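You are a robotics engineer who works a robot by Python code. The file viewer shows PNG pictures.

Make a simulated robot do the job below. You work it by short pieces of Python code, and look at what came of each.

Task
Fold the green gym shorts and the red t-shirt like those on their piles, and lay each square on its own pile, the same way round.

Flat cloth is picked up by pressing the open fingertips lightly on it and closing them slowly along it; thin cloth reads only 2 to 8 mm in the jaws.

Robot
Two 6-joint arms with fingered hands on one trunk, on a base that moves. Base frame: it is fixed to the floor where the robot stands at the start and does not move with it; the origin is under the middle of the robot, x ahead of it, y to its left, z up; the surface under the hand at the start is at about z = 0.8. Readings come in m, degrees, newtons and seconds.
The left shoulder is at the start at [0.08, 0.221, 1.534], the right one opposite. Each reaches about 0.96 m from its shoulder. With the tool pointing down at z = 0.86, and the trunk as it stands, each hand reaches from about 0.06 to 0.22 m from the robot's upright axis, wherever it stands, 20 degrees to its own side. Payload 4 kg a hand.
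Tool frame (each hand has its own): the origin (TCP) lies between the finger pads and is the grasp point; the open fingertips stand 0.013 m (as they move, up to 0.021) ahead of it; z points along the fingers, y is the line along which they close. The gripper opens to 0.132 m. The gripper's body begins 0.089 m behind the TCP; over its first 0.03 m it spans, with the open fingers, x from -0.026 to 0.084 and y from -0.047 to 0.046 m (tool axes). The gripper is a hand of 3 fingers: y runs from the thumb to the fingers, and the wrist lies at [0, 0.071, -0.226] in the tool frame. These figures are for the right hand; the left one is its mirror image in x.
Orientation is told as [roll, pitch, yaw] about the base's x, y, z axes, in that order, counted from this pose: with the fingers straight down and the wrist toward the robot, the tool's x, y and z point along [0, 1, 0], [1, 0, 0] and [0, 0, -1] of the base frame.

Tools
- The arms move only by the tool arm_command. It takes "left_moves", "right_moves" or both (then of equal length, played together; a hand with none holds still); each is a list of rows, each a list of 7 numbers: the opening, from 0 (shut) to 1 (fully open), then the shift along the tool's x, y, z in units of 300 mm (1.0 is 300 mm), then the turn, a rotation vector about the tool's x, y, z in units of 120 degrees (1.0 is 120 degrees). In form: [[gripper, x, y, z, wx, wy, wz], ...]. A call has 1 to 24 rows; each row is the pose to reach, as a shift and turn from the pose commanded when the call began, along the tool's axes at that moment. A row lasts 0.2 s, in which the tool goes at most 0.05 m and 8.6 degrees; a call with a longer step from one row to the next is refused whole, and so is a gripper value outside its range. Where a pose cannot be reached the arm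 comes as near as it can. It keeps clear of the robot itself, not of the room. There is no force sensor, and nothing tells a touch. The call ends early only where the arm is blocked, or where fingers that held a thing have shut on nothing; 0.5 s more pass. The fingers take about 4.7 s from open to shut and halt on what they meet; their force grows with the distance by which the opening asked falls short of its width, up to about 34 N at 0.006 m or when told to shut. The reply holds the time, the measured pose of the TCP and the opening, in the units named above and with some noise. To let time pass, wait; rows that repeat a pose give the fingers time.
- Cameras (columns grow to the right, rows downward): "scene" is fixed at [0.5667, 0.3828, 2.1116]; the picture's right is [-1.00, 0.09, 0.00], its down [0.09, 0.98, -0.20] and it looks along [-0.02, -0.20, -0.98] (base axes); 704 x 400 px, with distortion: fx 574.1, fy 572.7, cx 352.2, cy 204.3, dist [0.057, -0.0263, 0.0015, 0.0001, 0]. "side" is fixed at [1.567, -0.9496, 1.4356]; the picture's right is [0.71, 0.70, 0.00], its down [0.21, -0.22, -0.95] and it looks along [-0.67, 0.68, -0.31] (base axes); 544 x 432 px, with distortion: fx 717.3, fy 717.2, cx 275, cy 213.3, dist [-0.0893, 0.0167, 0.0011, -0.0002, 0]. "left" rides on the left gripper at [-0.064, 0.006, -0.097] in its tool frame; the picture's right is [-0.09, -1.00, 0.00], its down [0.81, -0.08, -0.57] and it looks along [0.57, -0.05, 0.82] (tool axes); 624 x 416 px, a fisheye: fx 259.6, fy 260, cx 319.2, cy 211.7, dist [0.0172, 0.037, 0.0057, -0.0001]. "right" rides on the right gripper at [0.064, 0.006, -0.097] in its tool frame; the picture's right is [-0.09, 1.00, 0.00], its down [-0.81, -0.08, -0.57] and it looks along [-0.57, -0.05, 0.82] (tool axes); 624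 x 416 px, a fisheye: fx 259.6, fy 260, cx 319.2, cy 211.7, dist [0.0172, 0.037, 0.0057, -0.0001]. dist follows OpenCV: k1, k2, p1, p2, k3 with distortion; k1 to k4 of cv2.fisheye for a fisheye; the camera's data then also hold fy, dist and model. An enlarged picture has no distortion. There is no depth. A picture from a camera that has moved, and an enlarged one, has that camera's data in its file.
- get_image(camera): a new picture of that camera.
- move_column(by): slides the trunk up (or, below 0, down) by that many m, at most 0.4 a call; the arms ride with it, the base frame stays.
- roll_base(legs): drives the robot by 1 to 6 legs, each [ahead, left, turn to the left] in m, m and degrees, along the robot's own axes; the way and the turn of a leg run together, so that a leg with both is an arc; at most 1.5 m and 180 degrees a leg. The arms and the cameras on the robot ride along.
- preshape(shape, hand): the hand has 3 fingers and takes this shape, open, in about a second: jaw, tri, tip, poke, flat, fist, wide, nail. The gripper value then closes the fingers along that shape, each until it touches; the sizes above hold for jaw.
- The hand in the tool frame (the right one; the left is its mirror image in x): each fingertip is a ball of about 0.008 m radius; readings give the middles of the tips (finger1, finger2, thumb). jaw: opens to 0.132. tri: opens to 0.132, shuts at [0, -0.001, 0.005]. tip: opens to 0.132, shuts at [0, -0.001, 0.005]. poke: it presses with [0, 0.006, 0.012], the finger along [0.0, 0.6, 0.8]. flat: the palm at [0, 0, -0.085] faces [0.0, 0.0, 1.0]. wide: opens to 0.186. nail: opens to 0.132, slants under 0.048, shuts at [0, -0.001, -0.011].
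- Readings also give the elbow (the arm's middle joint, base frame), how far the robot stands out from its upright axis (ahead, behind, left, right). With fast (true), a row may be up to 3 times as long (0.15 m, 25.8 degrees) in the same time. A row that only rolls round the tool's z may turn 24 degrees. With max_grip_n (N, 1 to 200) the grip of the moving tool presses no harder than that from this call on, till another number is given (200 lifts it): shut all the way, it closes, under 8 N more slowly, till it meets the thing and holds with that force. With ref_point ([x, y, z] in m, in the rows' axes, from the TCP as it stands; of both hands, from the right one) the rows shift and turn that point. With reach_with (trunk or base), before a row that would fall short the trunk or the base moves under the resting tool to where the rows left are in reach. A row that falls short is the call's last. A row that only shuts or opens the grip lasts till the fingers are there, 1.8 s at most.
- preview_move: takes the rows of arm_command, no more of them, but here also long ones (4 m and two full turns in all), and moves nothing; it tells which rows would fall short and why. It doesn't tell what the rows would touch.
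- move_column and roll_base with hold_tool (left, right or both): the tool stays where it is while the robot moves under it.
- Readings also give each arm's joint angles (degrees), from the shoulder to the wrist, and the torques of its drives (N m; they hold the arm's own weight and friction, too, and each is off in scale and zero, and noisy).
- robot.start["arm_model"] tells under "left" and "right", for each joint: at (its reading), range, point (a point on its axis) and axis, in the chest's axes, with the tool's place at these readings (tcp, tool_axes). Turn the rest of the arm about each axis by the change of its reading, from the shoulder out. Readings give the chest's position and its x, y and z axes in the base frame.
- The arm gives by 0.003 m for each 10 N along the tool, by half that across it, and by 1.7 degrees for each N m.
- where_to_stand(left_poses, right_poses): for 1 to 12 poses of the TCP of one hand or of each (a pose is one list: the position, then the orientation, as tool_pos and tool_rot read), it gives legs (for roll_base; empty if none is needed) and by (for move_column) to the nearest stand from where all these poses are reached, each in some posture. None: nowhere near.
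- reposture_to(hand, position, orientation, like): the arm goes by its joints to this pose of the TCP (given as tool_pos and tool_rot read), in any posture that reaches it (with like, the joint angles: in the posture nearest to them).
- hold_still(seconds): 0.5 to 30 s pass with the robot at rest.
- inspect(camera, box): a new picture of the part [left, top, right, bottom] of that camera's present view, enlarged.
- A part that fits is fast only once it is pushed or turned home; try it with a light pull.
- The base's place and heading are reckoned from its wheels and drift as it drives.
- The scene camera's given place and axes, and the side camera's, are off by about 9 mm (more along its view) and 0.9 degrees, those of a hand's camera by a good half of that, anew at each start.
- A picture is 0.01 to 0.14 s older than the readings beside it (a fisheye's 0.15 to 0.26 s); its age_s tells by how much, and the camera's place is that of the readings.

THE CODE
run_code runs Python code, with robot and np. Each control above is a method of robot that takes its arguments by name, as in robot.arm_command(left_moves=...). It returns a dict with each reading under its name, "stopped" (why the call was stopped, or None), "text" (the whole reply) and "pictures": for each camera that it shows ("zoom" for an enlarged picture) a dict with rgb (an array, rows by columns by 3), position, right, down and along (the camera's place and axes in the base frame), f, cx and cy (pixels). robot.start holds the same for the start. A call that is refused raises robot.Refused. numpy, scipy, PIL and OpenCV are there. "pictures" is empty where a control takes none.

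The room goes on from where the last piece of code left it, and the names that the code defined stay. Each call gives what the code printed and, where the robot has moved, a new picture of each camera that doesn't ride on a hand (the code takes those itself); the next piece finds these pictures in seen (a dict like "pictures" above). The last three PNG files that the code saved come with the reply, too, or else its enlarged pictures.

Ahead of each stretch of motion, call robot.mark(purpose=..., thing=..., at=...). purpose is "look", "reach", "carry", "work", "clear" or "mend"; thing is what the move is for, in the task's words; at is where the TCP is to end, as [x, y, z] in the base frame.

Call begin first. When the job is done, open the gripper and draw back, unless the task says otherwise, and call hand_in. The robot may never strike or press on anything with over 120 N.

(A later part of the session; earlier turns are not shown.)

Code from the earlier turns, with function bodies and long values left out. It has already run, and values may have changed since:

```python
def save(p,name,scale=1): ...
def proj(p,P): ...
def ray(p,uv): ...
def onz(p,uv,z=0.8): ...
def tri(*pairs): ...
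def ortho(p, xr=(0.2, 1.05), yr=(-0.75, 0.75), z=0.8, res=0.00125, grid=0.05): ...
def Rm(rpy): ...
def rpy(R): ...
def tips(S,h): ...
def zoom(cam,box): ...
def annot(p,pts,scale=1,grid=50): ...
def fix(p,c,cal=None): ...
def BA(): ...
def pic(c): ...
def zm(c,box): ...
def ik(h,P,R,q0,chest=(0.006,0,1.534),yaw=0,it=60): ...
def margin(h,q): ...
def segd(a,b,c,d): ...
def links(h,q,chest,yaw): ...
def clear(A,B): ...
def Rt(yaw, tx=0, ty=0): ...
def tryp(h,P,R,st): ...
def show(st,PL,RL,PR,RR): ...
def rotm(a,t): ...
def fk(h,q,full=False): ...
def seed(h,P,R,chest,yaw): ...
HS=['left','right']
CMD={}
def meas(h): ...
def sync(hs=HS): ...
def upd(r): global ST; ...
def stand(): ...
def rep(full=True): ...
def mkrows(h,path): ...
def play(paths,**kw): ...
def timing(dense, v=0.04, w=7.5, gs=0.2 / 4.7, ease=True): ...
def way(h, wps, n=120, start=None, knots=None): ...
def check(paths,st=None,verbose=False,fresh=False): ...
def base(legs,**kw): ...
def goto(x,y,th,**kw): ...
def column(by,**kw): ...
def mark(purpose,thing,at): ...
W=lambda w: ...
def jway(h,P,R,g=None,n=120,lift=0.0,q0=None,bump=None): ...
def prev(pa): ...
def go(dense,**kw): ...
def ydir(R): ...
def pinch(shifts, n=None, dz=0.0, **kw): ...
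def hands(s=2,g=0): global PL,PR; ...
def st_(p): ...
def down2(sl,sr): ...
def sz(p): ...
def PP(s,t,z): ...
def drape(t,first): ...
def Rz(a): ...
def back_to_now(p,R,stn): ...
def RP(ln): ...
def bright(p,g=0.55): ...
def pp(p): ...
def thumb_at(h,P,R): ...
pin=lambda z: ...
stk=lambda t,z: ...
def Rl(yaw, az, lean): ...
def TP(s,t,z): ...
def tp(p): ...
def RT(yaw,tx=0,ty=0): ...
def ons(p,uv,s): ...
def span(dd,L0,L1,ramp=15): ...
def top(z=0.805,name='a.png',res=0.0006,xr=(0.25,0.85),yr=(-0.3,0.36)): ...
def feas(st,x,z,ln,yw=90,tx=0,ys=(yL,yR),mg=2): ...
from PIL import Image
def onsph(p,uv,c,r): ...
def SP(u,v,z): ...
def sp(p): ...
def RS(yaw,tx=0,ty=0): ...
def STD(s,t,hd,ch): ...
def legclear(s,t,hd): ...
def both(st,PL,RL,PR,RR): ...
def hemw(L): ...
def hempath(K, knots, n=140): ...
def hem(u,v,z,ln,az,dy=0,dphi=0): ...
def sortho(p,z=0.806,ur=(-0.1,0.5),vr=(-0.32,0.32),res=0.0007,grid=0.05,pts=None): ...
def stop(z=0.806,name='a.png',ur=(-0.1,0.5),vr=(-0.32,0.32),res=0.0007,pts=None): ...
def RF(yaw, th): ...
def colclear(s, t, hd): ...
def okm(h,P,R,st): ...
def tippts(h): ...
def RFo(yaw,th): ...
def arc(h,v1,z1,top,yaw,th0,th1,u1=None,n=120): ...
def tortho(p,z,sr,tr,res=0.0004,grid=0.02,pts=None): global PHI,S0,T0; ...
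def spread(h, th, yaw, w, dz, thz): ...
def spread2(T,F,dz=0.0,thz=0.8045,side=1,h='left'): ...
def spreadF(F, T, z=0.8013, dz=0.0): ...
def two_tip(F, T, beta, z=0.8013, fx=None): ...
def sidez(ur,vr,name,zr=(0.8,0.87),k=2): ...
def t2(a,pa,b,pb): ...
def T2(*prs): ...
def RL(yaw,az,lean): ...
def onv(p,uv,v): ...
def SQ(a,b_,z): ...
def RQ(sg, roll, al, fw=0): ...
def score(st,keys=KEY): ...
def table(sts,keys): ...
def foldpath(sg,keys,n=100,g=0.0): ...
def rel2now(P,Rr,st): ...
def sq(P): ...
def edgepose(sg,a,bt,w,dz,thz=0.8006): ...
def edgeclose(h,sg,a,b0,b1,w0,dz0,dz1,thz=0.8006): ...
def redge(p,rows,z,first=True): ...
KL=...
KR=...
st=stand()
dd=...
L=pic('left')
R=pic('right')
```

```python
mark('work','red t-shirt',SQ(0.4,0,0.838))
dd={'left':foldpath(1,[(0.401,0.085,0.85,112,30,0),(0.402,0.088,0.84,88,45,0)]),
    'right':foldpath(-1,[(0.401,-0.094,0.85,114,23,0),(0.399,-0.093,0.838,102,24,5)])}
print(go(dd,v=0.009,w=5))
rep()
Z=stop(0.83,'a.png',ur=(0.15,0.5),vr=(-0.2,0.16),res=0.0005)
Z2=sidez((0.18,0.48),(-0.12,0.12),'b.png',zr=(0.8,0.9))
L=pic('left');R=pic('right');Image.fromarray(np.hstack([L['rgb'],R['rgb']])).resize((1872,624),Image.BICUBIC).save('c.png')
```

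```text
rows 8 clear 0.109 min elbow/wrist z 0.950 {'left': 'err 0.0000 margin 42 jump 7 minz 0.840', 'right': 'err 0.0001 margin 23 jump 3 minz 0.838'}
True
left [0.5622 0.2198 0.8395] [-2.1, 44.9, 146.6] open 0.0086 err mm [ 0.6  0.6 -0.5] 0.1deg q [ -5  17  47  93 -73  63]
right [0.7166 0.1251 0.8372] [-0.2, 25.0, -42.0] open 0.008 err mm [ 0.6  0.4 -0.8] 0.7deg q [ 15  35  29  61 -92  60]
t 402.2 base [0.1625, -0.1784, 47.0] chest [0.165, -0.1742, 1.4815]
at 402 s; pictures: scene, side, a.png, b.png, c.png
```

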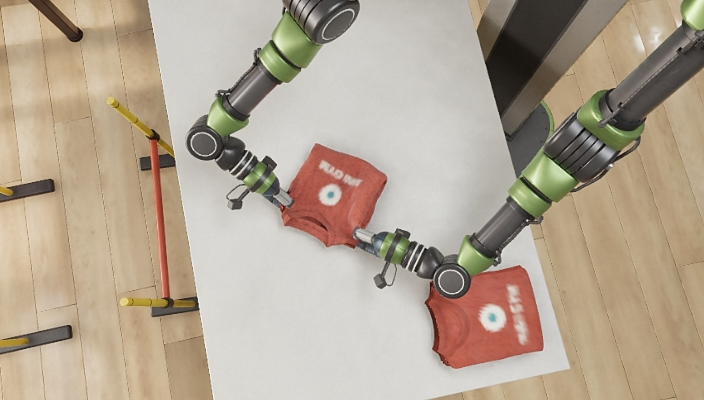

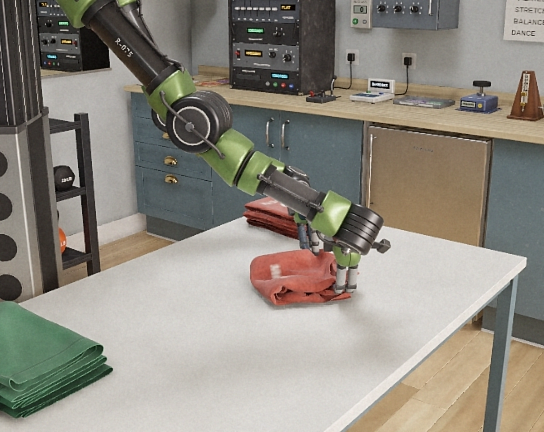

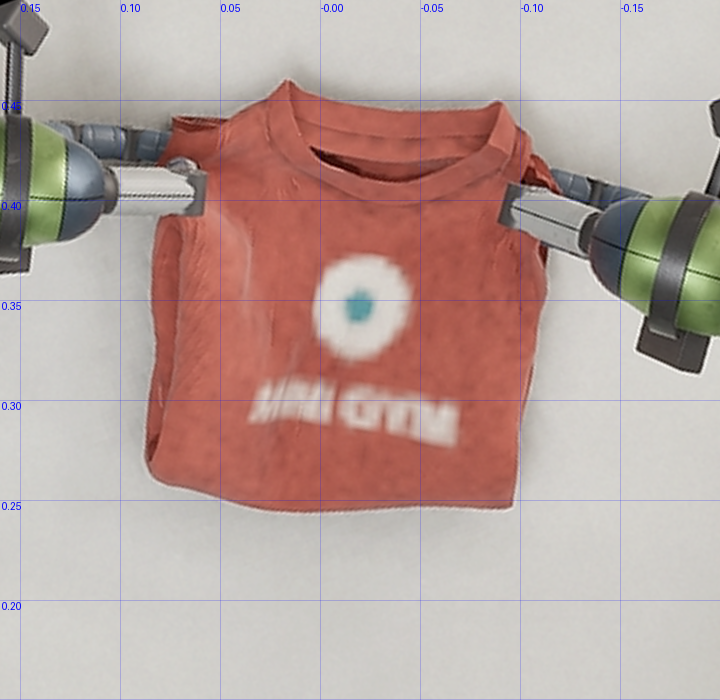

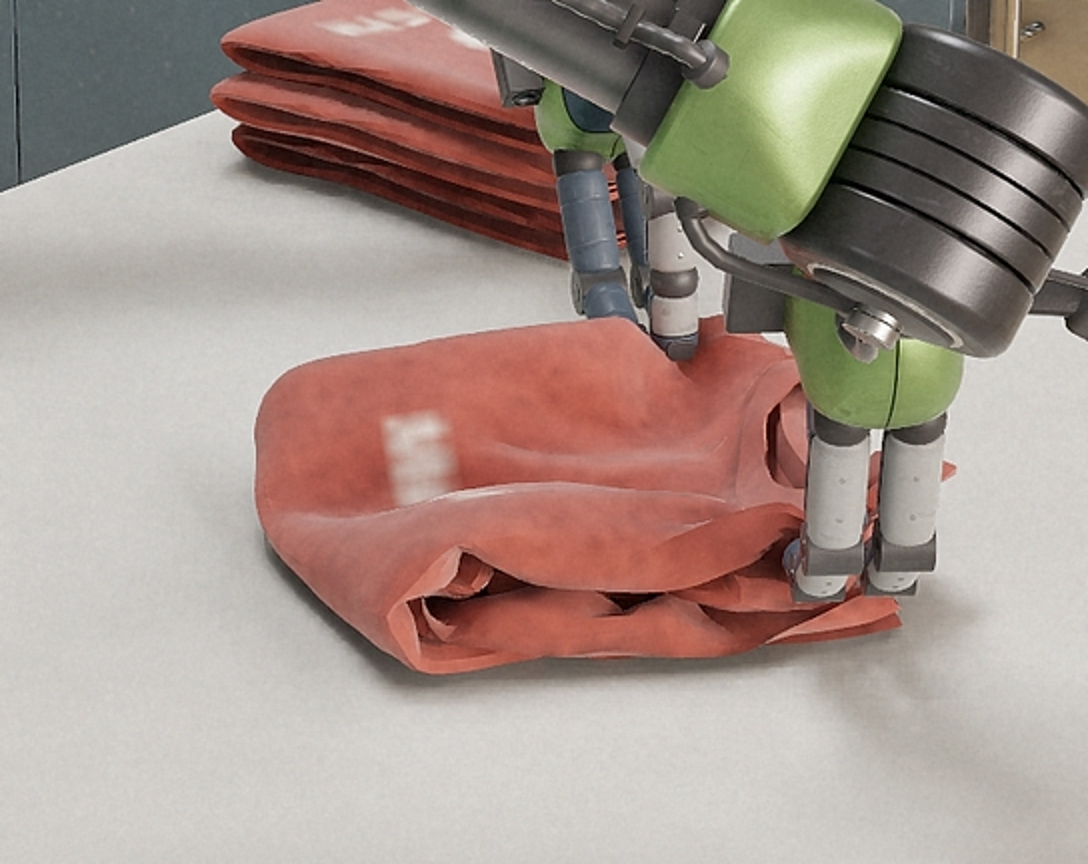

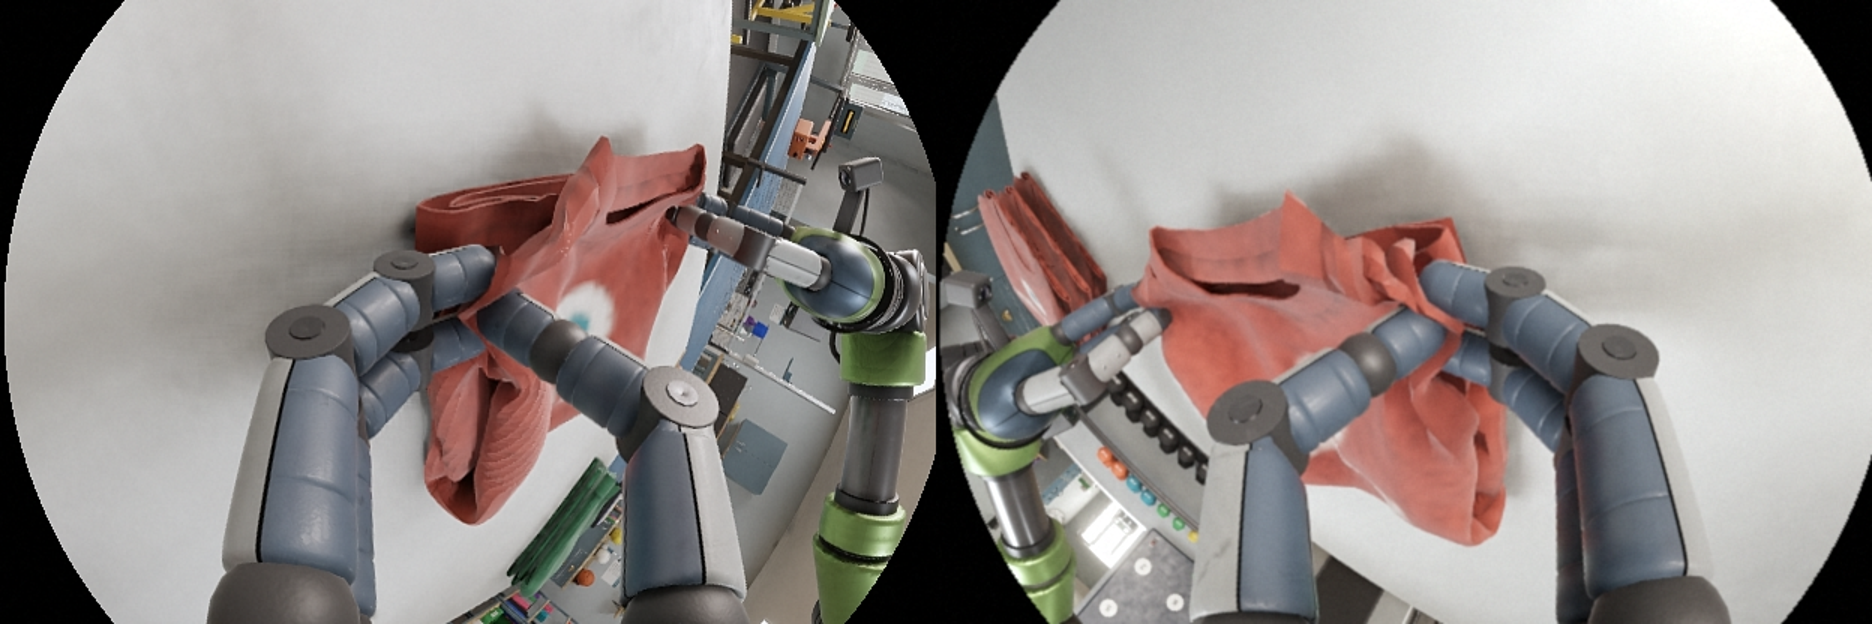

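```python
mark('clear','red t-shirt',SQ(0.39,0.11,0.89))
def fp(sg,keys,gs,n=100):
    pa=foldpath(sg,keys,n);G=np.interp(np.linspace(0,len(keys)-1,n),np.arange(len(keys)),gs);return [(p,Rr,W(g)) for (p,Rr,_),g in zip(pa,G)]
dd={'left':fp(1,[(0.402,0.088,0.84,88,45,0),(0.402,0.092,0.84,88,45,0),(0.402,0.099,0.839,88,42,0),(0.402,0.125,0.842,88,30,0),(0.39,0.13,0.885,88,18,0)],[0,0.012,0.024,0.026,0.028]),
    'right':fp(-1,[(0.399,-0.093,0.838,102,24,5),(0.399,-0.089,0.838,102,24,5),(0.399,-0.095,0.839,101,21,5),(0.397,-0.122,0.842,100,10,7),(0.375,-0.127,0.885,95,8,10)],[0,0.012,0.024,0.026,0.028])}
print(go(dd,v=0.012,w=5))
rep()
Z=stop(0.83,'a.png',ur=(0.15,0.5),vr=(-0.2,0.16),res=0.0005)
Z2=sidez((0.18,0.48),(-0.12,0.12),'b.png',zr=(0.8,0.9))
L=pic('left');R=pic('right');Image.fromarray(np.hstack([L['rgb'],R['rgb']])).resize((1872,624),Image.BICUBIC).save('c.png')
```

```text
rows 13 clear 0.110 min elbow/wrist z 0.950 {'left': 'err 0.0002 margin 41 jump 6 minz 0.839', 'right': 'err 0.0002 margin 15 jump 8 minz 0.838'}
True
left [0.5198 0.23   0.8845] [-0.8, 17.7, 147.3] open 0.0272 err mm [ 0.5 -0.1 -0.5] 0.3deg q [ -9   9  81  56 -73 100]
right [0.7328 0.087  0.8844] [9.2, 9.1, -34.2] open 0.0276 err mm [-0.4  0.2 -0.6] 0.4deg q [  14   19   70   49 -100   68]
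t 405.5 base [0.1625, -0.1784, 47.0] chest [0.1643, -0.1748, 1.4815]
at 405 s; pictures: scene, side, a.png, b.png, c.png
```

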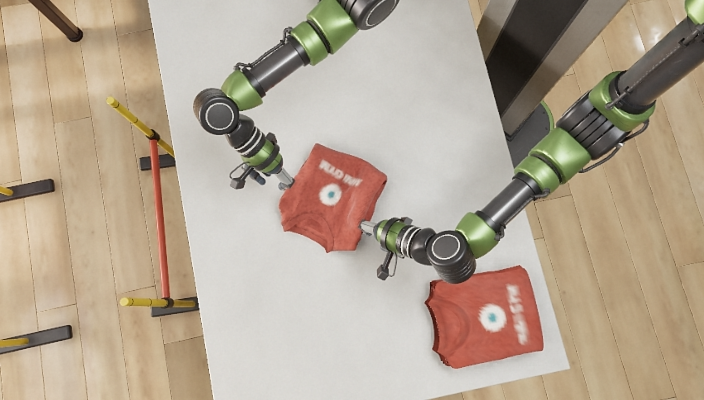

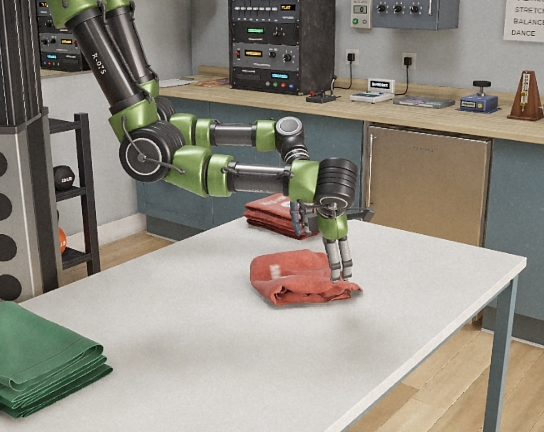

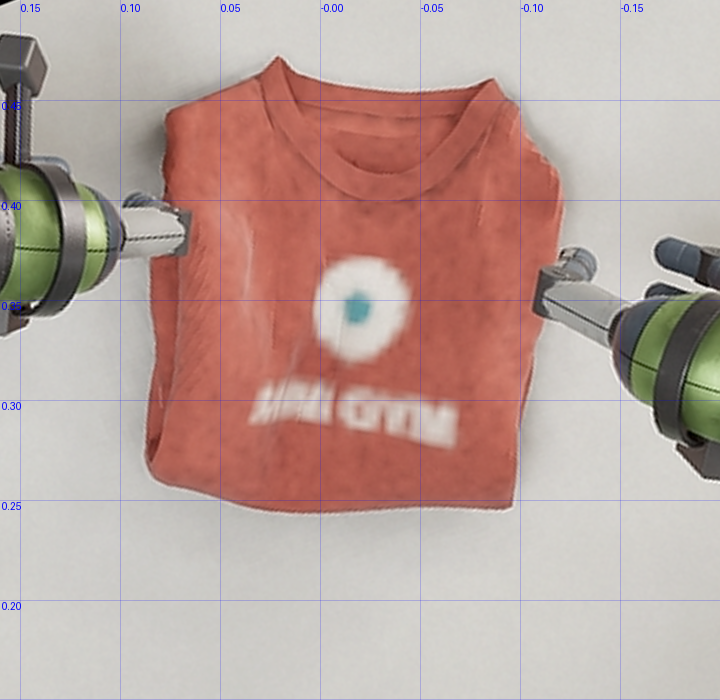

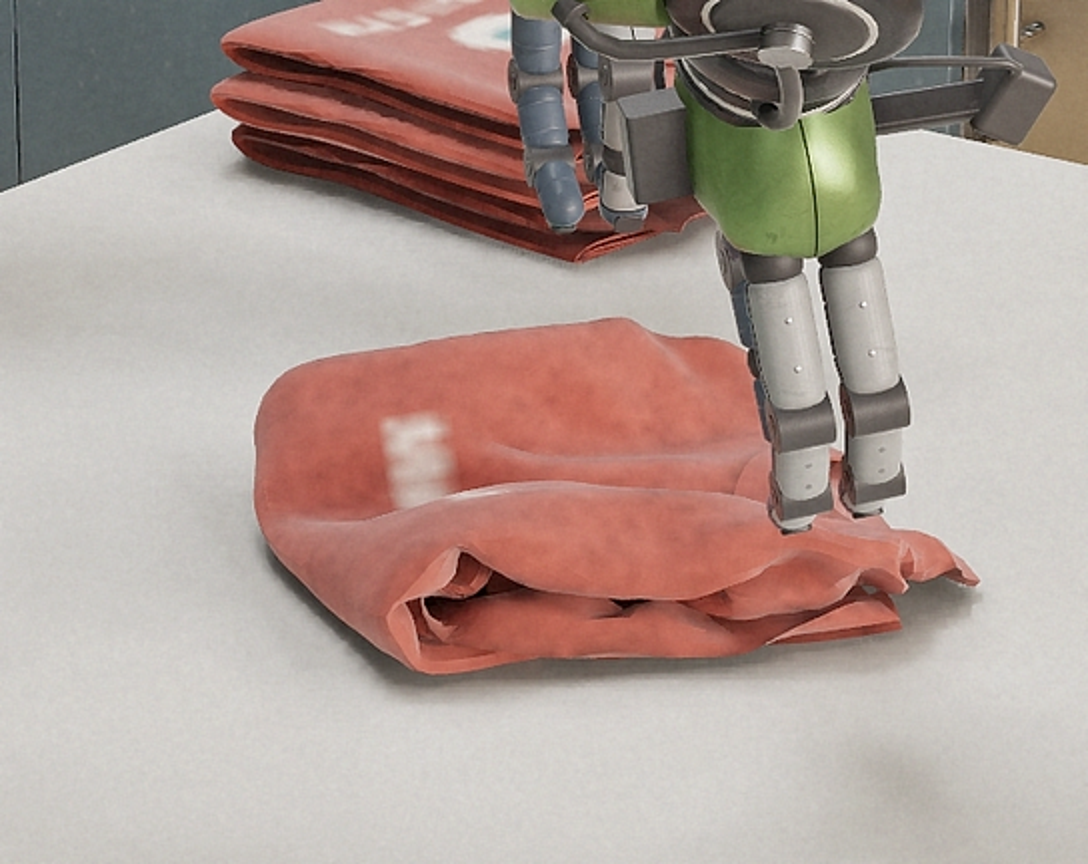

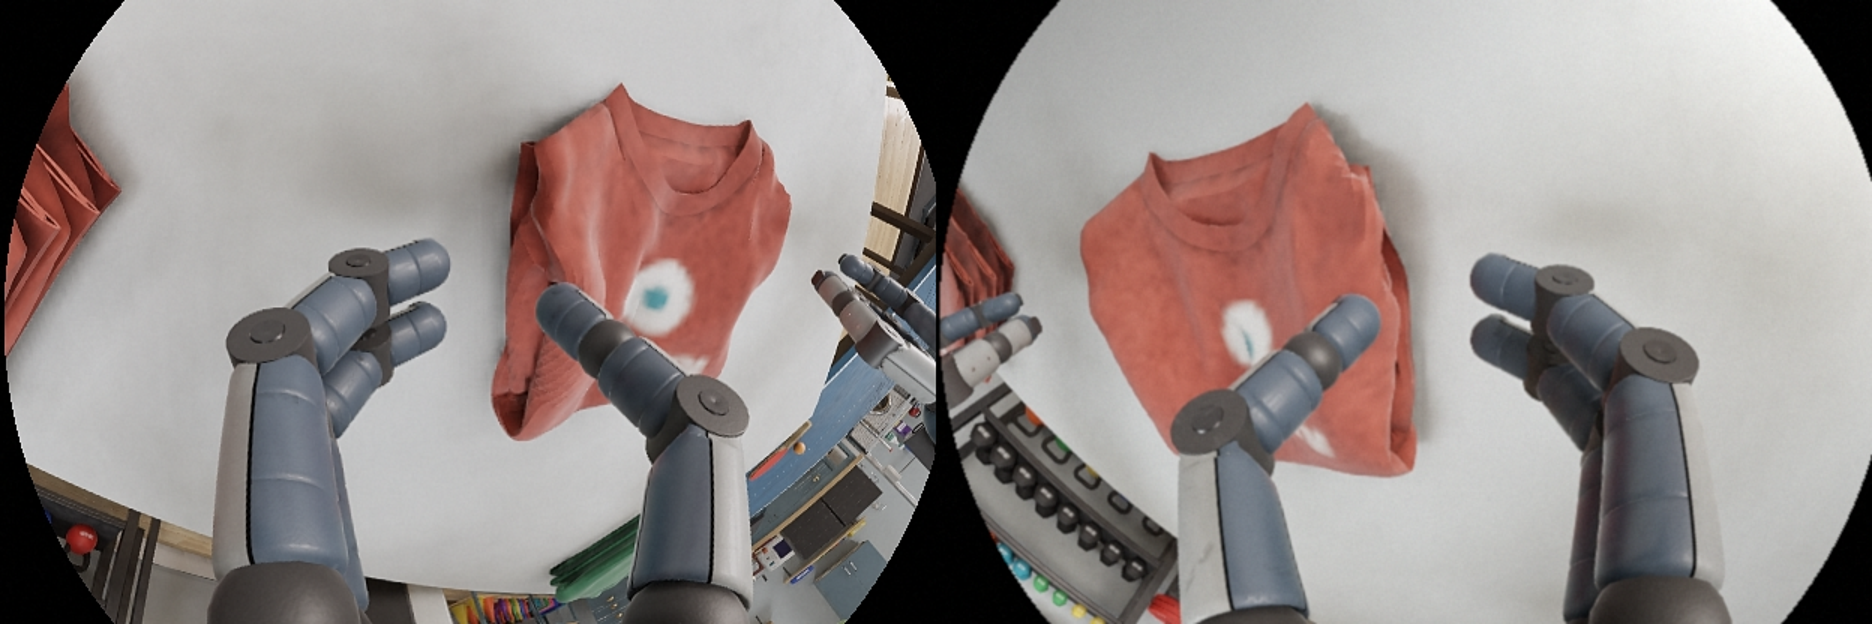

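```python
def T15(a,b_):
    X,e=tri((L,np.array(a)/1.5),(R,(np.array(b_)-[936,0])/1.5));return sp(X).round(3),sq(X).round(3),e
for nm,a,b_ in [('logo',(655,297),(1247,345)),('collar B',(622,84),(1151,152)),('collar A',(751,120),(1309,102)),('neck',(680,215),(1220,250)),('sh B',(535,145),(1087,222))]: print(nm,T15(a,b_))
print('B wall',[onv(Z2,uv,0.07) for uv in [(285,370),(440,336),(615,318),(710,338)]])
print('A ridge',[onv(Z2,uv,v) for uv,v in [((540,483),-0.04),((540,483),-0.06),((462,548),-0.085),((400,605),-0.095)]])
print('fold',[onv(Z2,uv,v) for uv,v in [((256,430),0.07),((258,510),0.02),((330,610),-0.04)]])
sortho(bright(L,0.9),0.83,(0.2,0.5),(-0.15,0.13),0.0004,0.02).save('a.png');sortho(bright(R,0.9),0.83,(0.2,0.5),(-0.15,0.13),0.0004,0.02).save('b.png')
```

```text
logo (array([ 0.337, -0.023,  0.822]), array([ 0.338, -0.007,  0.822]), [0.0013, 0.0013])
collar B (array([0.463, 0.015, 0.804]), array([0.461, 0.039, 0.804]), [0.0007, 0.0007])
collar A (array([ 0.452, -0.095,  0.806]), array([ 0.458, -0.071,  0.806]), [0.0008, 0.0008])
neck (array([ 0.394, -0.028,  0.82 ]), array([ 0.396, -0.008,  0.82 ]), [0.0005, 0.0005])
sh B (array([0.437, 0.073, 0.825]), array([0.431, 0.095, 0.825]), [0.0011, 0.0011])
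B wall [array([0.267, 0.07 , 0.846]), array([0.325, 0.07 , 0.852]), array([0.392, 0.07 , 0.85 ]), array([0.428, 0.07 , 0.837])]
A ridge [array([ 0.321, -0.04 ,  0.839]), array([ 0.313, -0.06 ,  0.848]), array([ 0.276, -0.085,  0.84 ]), array([ 0.252, -0.095,  0.829])]
fold [array([0.256, 0.07 , 0.825]), array([0.24 , 0.02 , 0.816]), array([ 0.246, -0.04 ,  0.804])]
at 405 s; pictures: a.png, b.png
```

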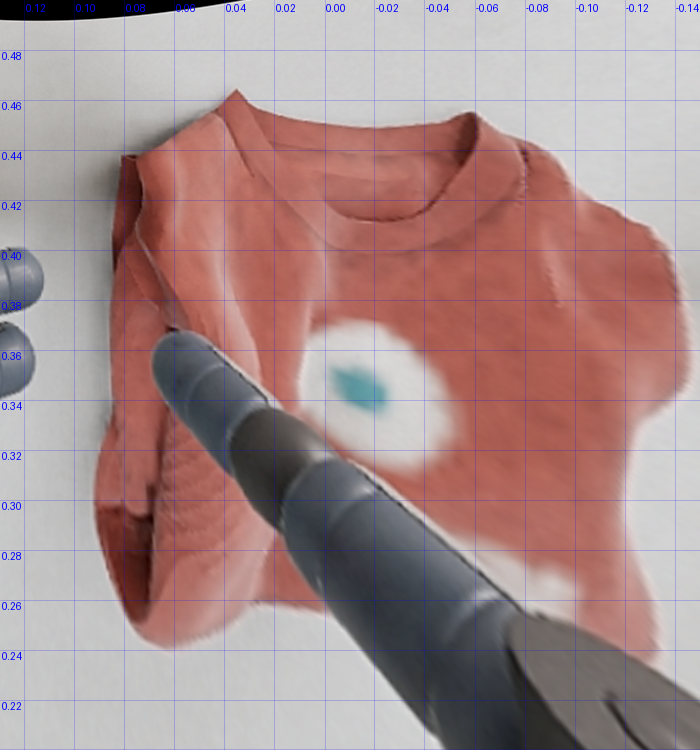

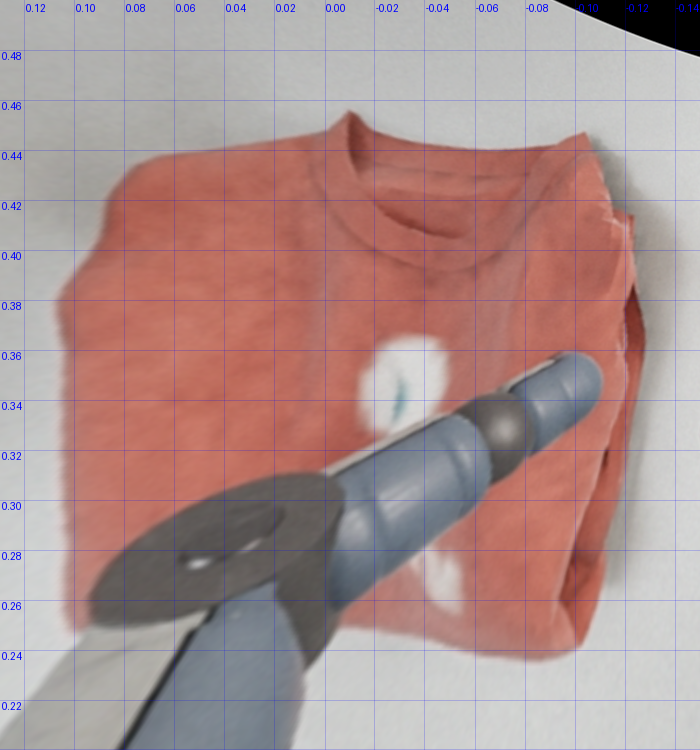

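```python
st=stand()
for ch in (1.48,1.53,1.58):
    s_=(st[0],st[1],st[2],ch);o=[]
    for a,bl,br,z,ro,al,fw in [(0.32,0.07,-0.06,0.875,0,14,0),(0.32,0.07,-0.06,0.822,0,14,0),(0.32,0.07,-0.06,0.822,0,0,0),(0.32,0.07,-0.06,0.822,15,12,0),(0.32,0.07,-0.06,0.822,-15,12,0),(0.255,0.06,-0.06,0.82,-20,15,20),(0.25,0.06,-0.06,1.05,-20,15,35),(0.25,0.06,-0.06,1.05,-20,15,55)]:
        l,Ll=okm('left',SQ(a,bl,z),RQ(1,ro,al,fw),s_);r,Lr=okm('right',SQ(a,br,z),RQ(-1,ro,al,fw),s_);o.append('%3d %3d c%.2f'%(l,r,clear(Ll,Lr)))
    print(ch,' | '.join(o))
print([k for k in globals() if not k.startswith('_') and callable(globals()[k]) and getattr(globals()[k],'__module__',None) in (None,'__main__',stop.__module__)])
```

```text
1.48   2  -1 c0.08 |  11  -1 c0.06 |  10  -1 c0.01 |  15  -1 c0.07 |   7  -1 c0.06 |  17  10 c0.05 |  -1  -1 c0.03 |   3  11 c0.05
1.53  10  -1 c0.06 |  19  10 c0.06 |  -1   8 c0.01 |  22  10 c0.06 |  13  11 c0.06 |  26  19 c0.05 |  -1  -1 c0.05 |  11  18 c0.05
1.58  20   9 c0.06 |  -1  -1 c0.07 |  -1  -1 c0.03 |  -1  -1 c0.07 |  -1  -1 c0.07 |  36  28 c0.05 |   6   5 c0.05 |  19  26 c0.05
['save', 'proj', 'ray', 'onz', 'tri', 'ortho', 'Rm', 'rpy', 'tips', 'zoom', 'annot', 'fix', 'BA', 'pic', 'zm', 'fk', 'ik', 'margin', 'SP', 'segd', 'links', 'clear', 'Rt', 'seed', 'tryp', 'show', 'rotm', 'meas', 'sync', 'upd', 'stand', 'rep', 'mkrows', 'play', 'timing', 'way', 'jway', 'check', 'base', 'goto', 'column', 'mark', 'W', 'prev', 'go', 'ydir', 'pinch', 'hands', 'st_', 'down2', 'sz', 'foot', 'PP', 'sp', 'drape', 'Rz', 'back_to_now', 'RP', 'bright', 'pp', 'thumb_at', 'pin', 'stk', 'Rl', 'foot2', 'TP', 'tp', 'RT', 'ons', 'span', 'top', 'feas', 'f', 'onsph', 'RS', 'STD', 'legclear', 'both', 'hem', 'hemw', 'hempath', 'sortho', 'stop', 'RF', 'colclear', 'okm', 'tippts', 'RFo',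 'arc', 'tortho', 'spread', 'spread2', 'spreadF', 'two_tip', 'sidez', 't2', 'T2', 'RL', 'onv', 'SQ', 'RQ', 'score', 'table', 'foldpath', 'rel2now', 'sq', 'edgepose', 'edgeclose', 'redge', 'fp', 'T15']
at 405 s; pictures: none, as the robot has not moved
```

```python
def pinF(sg,af,b_,w,z,ro=5,al=12):
    Rr=RQ(sg,ro,al,0);return SQ(af,b_,z+0.008)-Rr@np.array([0,w/2+0.008,0.0055]),Rr,W(w)
mark('work','red t-shirt',SQ(0.34,0.075,0.824))
column(0.045)
A0=pinF(1,0.368,0.078,0.022,0.8115);B0=pinF(-1,0.345,-0.062,0.022,0.8115)
up=np.array([0,0,1.])
dd={'left':way('left',[(A0[0]+0.07*up+(SQ(0,-0.008,0)-SQ(0,0,0)),RQ(1,15,12,6),A0[2]),(A0[0]+0.036*up+(SQ(0,-0.008,0)-SQ(0,0,0)),A0[1],A0[2]),A0],knots=[0,3,4,5]),
    'right':way('right',[(B0[0]+0.065*up,RQ(-1,20,12,12),B0[2]),(B0[0]+0.032*up,RQ(-1,8,12,3),B0[2]),B0],knots=[0,3,4,5])}
pa=timing(dd,v=0.014);check(pa);print(prev(pa))
```

```text
rows 17 clear 0.064 min elbow/wrist z 1.045 {'left': 'err 0.0001 margin 14 jump 8 minz 0.825', 'right': 'err 0.0250 margin 0 jump 7 minz 0.825'}
right hand would fall short: row 7, 8, 9, 10, 11, 12, 13, 14, 15 (row 7: joint 5 at its end (1 is at the shoulder); short by 0.008 m and 7.0 degrees; another posture of the arm reaches the last pose; with reach_with the robot looks for a place from which the rows are in reach)
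left fingertips at the last pose, as now bent (base frame): [[0.565, 0.183, 0.823], [0.543, 0.193, 0.818], [0.534, 0.148, 0.822]]
right fingertips at the last pose, as now bent (base frame): [[0.655, 0.103, 0.822], [0.674, 0.089, 0.817], [0.638, 0.059, 0.821]]
False
at 407 s; pictures: scene, side
```

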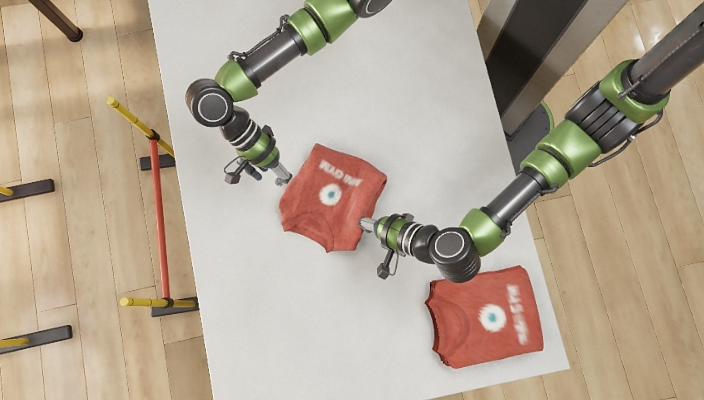

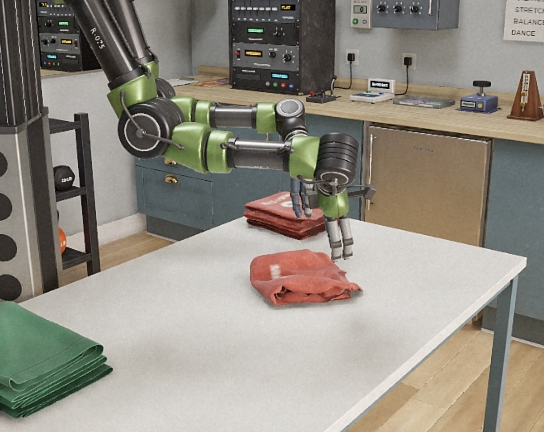

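```python
def pinF(sg,af,b_,w,z,ro=5,al=12,fw=0):
    Rr=RQ(sg,ro,al,fw);return SQ(af,b_,z+0.008)-Rr@np.array([0,w/2+0.008,0.0055]),Rr,W(w)
B0=pinF(-1,0.345,-0.062,0.022,0.8125,8,9,3)
dd['right']=way('right',[(B0[0]+0.055*up+(SQ(0.01,-0.02,0)-SQ(0,0,0)),RQ(-1,45,5,20),B0[2]),(B0[0]+0.036*up,RQ(-1,15,7,14),B0[2]),B0],knots=[0,2.5,4,5])
pa=timing(dd,v=0.014);check(pa)
if prev(pa):
    play(pa)
    A1=pinF(1,0.368,0.078,0.092,0.8115);B1=pinF(-1,0.345,-0.062,0.078,0.8115,8,9,1.5)
    print(go({'left':way('left',[A1]),'right':way('right',[B1])},v=0.014))
    print(go({'left':way('left',[(A1[0]+0.045*up,RQ(1,0,14,10),A1[2])]),'right':way('right',[(B1[0]+0.045*up,RQ(-1,4,10,14),B1[2])])},v=0.016))
rep()
Z=stop(0.83,'a.png',ur=(0.15,0.5),vr=(-0.2,0.16),res=0.0005)
Z2=sidez((0.18,0.48),(-0.12,0.12),'b.png',zr=(0.8,0.9))
L=pic('left');R=pic('right');Image.fromarray(np.hstack([L['rgb'],R['rgb']])).resize((1872,624),Image.BICUBIC).save('c.png')
```

```text
rows 17 clear 0.062 min elbow/wrist z 1.045 {'left': 'err 0.0001 margin 14 jump 9 minz 0.825', 'right': 'err 0.0000 margin 3 jump 9 minz 0.825'}
rows 14 clear 0.062 min elbow/wrist z 1.045 {'left': 'err 0.0001 margin 20 jump 5 minz 0.825', 'right': 'err 0.0000 margin 3 jump 3 minz 0.825'}
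True
rows 5 clear 0.062 min elbow/wrist z 1.053 {'left': 'err 0.0001 margin 15 jump 8 minz 0.832', 'right': 'err 0.0002 margin 1 jump 8 minz 0.831'}
True
left [0.5283 0.1368 0.8715] [-13.8, -10.1, 59.3] open 0.0904 err mm [-0.4  0.1  0.6] 0.3deg q [ -27   15   70   28 -101   35]
right [0.6333 0.0562 0.8697] [10.8, -13.3, 55.4] open 0.078 err mm [-0.1 -0.3 -0. ] 0.2deg q [   0    9   78    4 -114  -13]
t 416.2 base [0.1625, -0.1784, 47.0] chest [0.1644, -0.1749, 1.5258]
at 416 s; pictures: scene, side, a.png, b.png, c.png
```

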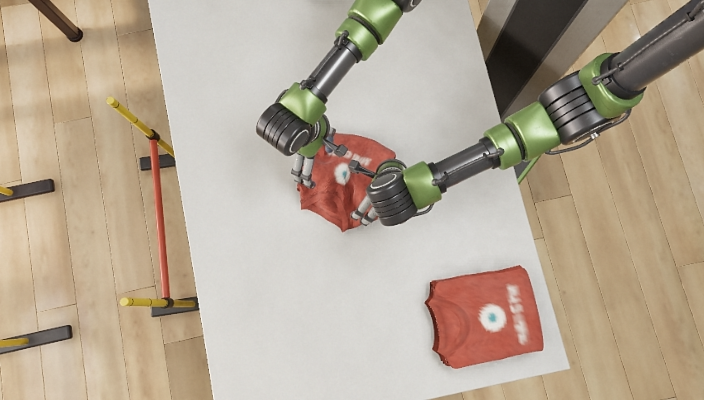

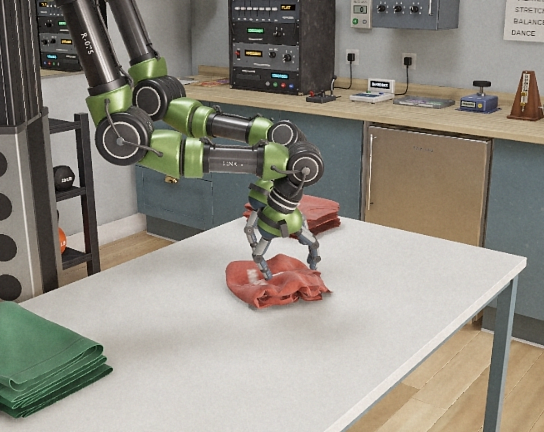

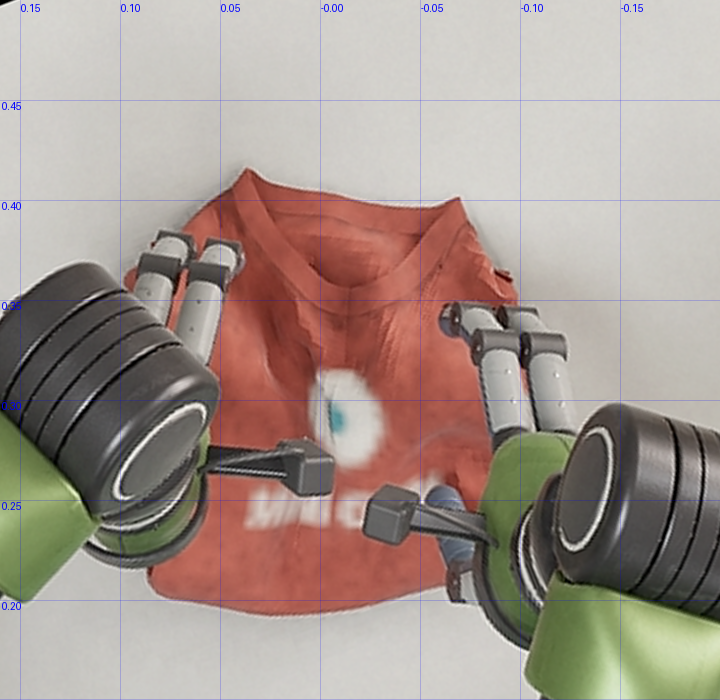

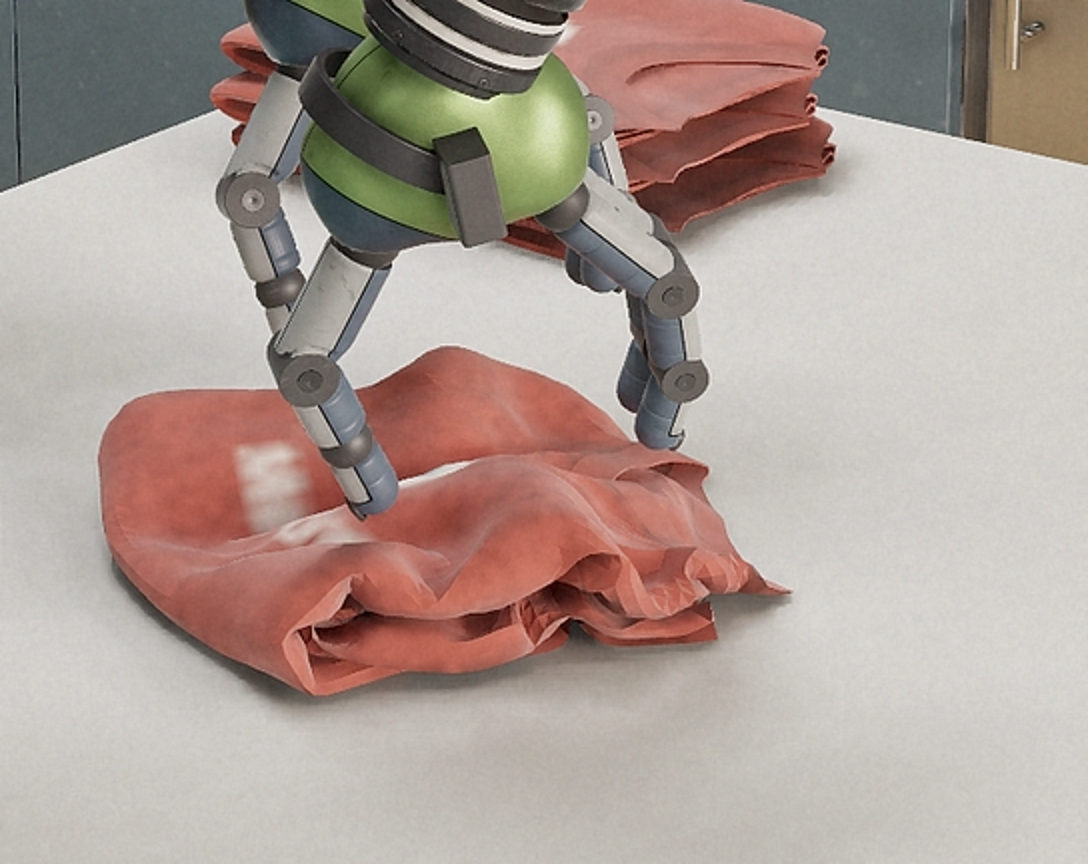

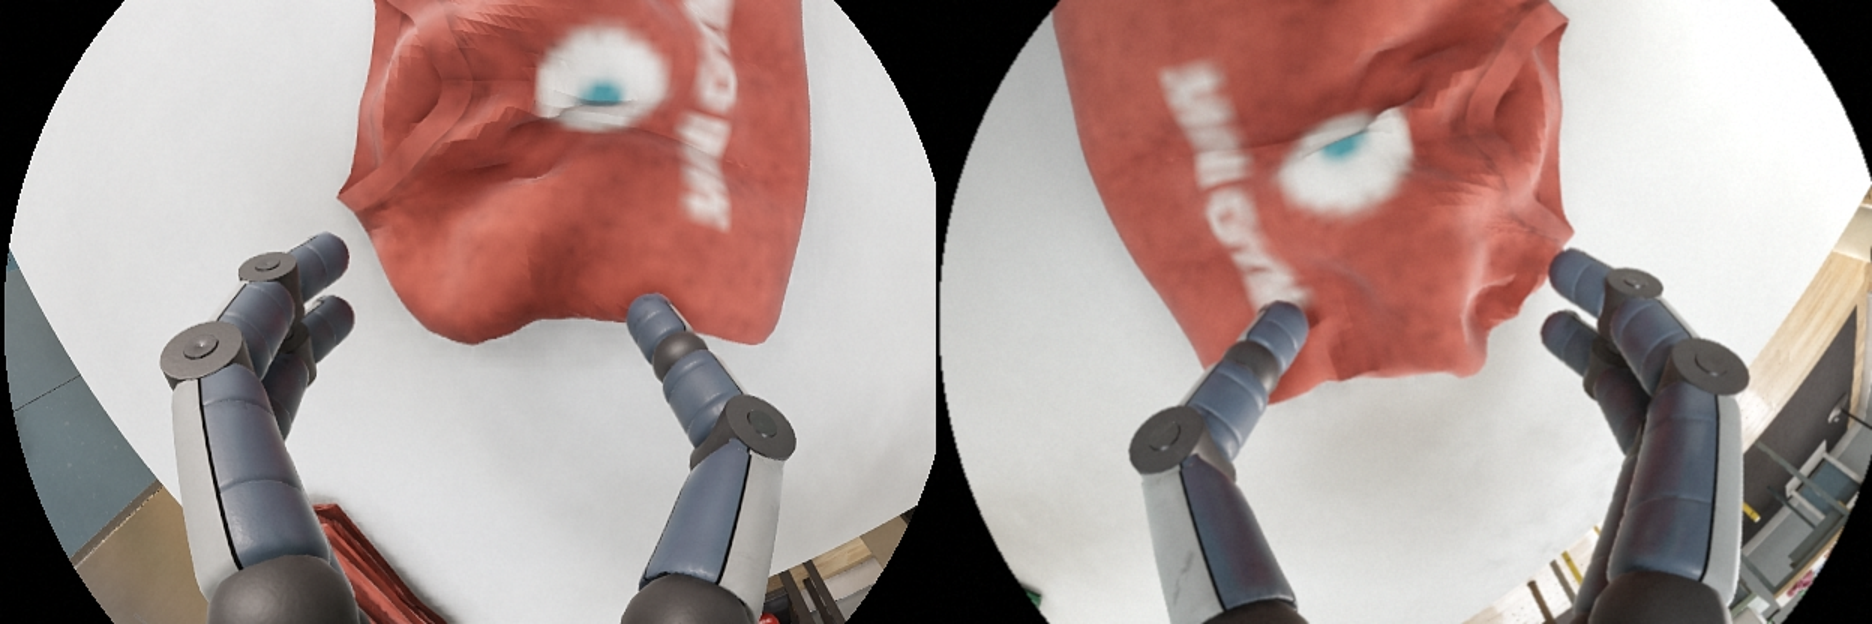

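```python
for nm,a,b_ in [('logo',(603,93),(1343,143)),('collar B',(339,195),(1568,22)),('collar A',(400,0),(1573,238)),('M',(725,215),(1175,68))]: print(nm,T15(a,b_))
def TS(uvs,cam,uv):
    X,e=tri((Z2,np.array(uvs)/2),(cam,np.array(uv)/1.5));return sq(X).round(3),e
print('B crest',TS((450,346),L,(470,340)))
print('B fold corner',TS((125,403),L,(762,343)))
print('A crest',TS((590,555),R,(1480-936,372)),TS((520,455),R,(1470-936,300)))
print('A fold corner',TS((312,692),R,(1272-936,402)))
sortho(bright(L,0.9),0.825,(0.15,0.45),(-0.13,0.15),0.0004,0.02).save('a.png');sortho(bright(R,0.9),0.825,(0.15,0.45),(-0.13,0.15),0.0004,0.02).save('b.png')
Z3=sidez((0.17,0.42),(-0.1,0.1),'c.png',zr=(0.8,0.85))
```

```text
logo (array([ 0.285, -0.012,  0.832]), array([ 0.286, -0.   ,  0.832]), [0.0004, 0.0004])
collar B (array([0.41 , 0.03 , 0.798]), array([0.407, 0.051, 0.798]), [0.0001, 0.0001])
collar A (array([ 0.373, -0.066,  0.821]), array([ 0.377, -0.048,  0.821]), [0.0087, 0.0087])
M (array([0.239, 0.028, 0.845]), array([0.237, 0.037, 0.845]), [0.0001, 0.0001])
B crest (array([0.327, 0.1  , 0.842]), [0.0008, 0.0008])
B fold corner (array([0.204, 0.083, 0.84 ]), [0.0015, 0.0015])
A crest (array([ 0.32 , -0.097,  0.845]), [0.0018, 0.0018]) (array([ 0.311, -0.054,  0.864]), [0.0035, 0.0035])
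A fold corner (array([ 0.225, -0.108,  0.813]), [0.0012, 0.0012])
at 416 s; pictures: a.png, b.png, c.png
```

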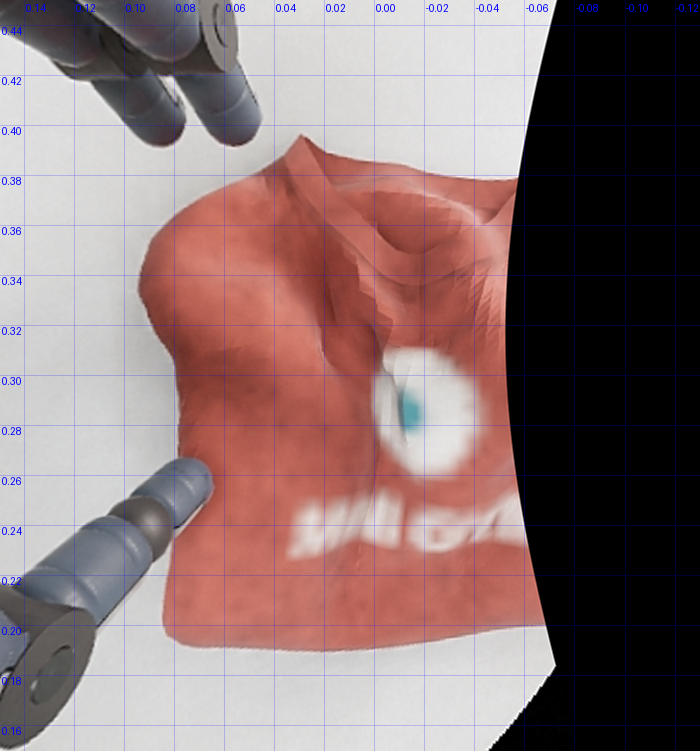

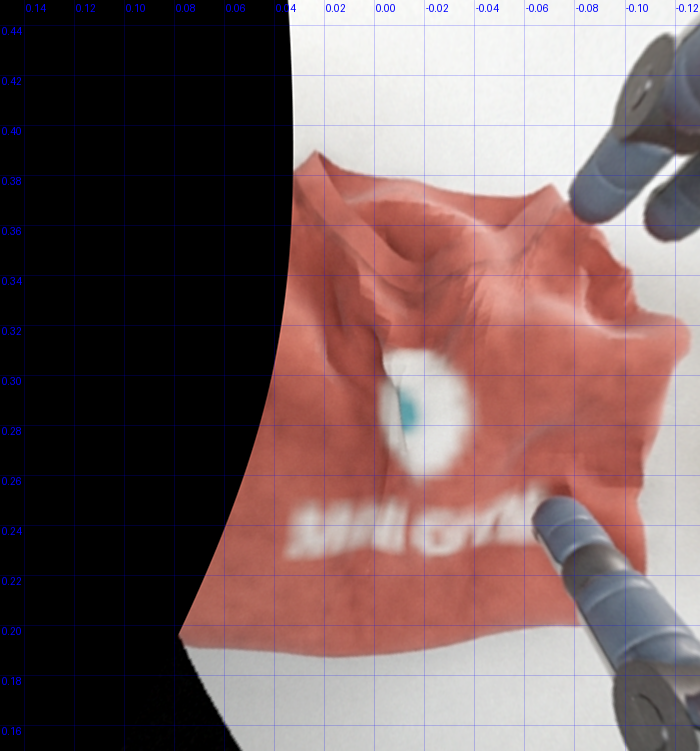

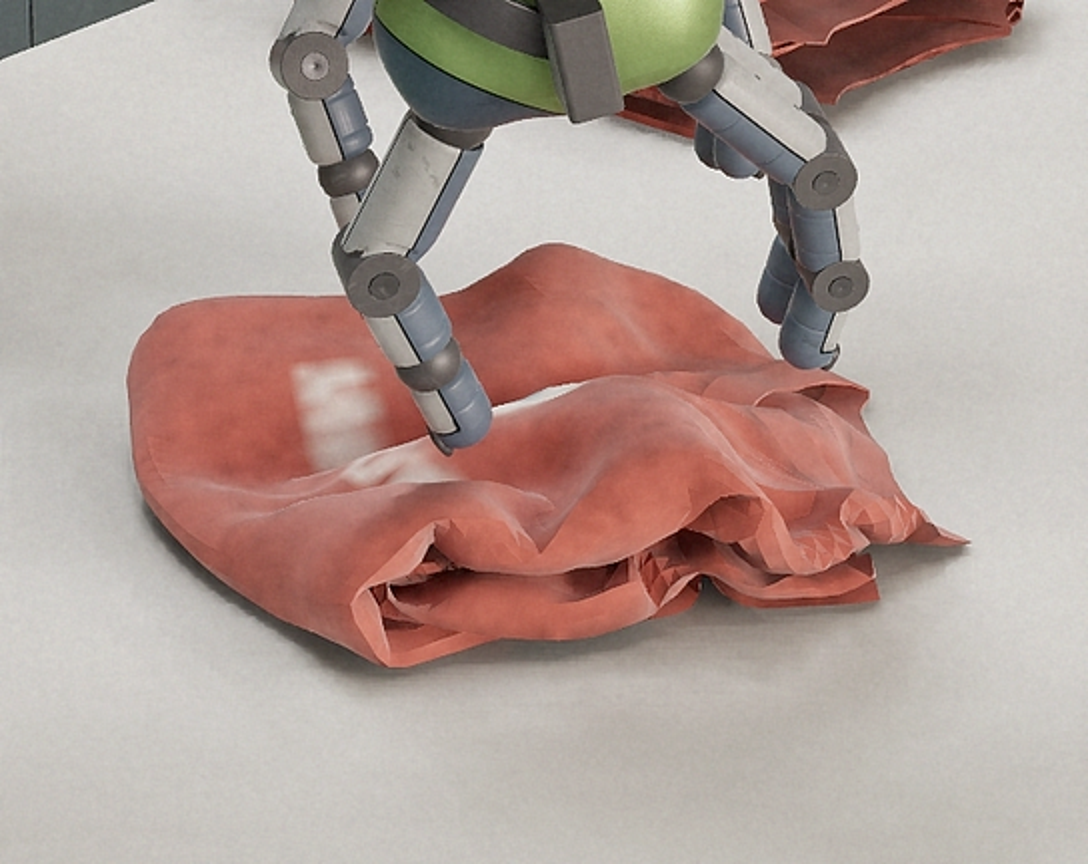

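```python
mark('mend','red t-shirt',SQ(0.31,-0.07,0.828))
def pinT(sg,at,b_,w,z,ro=5,al=12,fw=0):
    Rr=RQ(sg,ro,al,fw);return SQ(at,b_,z+0.008)-Rr@np.array([0,-(w/2+0.009),0.004]),Rr,W(w)
B0=pinT(-1,0.256,-0.066,0.074,0.8135,3,8,1.5);B1=pinT(-1,0.256,-0.066,0.098,0.8135,3,8,1.0)
A0=pinT(1,0.305,0.08,0.026,0.8135,0,8,0)
dd={'right':way('right',[(B0[0]+0.022*up,RQ(-1,3,8,7),B0[2]),B0,B1],knots=[0,1,2,4]),
    'left':way('left',[(A0[0]+0.042*up,RQ(1,0,10,5),W(0.06)),(A0[0]+0.03*up,A0[1],W(0.03)),A0],knots=[0,1.5,3,4])}
if go(dd,v=0.012):
    print(go({'left':way('left',[(A0[0]+0.045*up,RQ(1,0,14,10),W(0.034))]),'right':way('right',[(B1[0]+0.045*up,RQ(-1,3,10,15),W(0.094))])},v=0.016))
rep()
Z=stop(0.83,'a.png',ur=(0.12,0.47),vr=(-0.2,0.16),res=0.0005)
Z2=sidez((0.17,0.42),(-0.1,0.1),'b.png',zr=(0.8,0.85))
L=pic('left');R=pic('right');Image.fromarray(np.hstack([L['rgb'],R['rgb']])).resize((1872,624),Image.BICUBIC).save('c.png')
```

```text
rows 16 clear 0.065 min elbow/wrist z 1.049 {'right': 'err 0.0001 margin 1 jump 4 minz 0.826', 'left': 'err 0.0002 margin 12 jump 5 minz 0.825'}
rows 5 clear 0.074 min elbow/wrist z 1.056 {'left': 'err 0.0002 margin 15 jump 10 minz 0.832', 'right': 'err 0.0001 margin 2 jump 10 minz 0.832'}
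True
left [0.5295 0.1506 0.8711] [-14.1, -10.0, 59.6] open 0.0318 err mm [-0.5 -0.2  0.6] 0.1deg q [ -26   16   68   28 -101   33]
right [0.6526 0.063  0.8718] [10.7, -14.7, 56.5] open 0.0964 err mm [-0.  -0.2  0.8] 0.3deg q [   2   11   75    4 -113  -16]
t 421.9 base [0.1625, -0.1784, 47.0] chest [0.1643, -0.175, 1.5258]
at 422 s; pictures: scene, side, a.png, b.png, c.png
```

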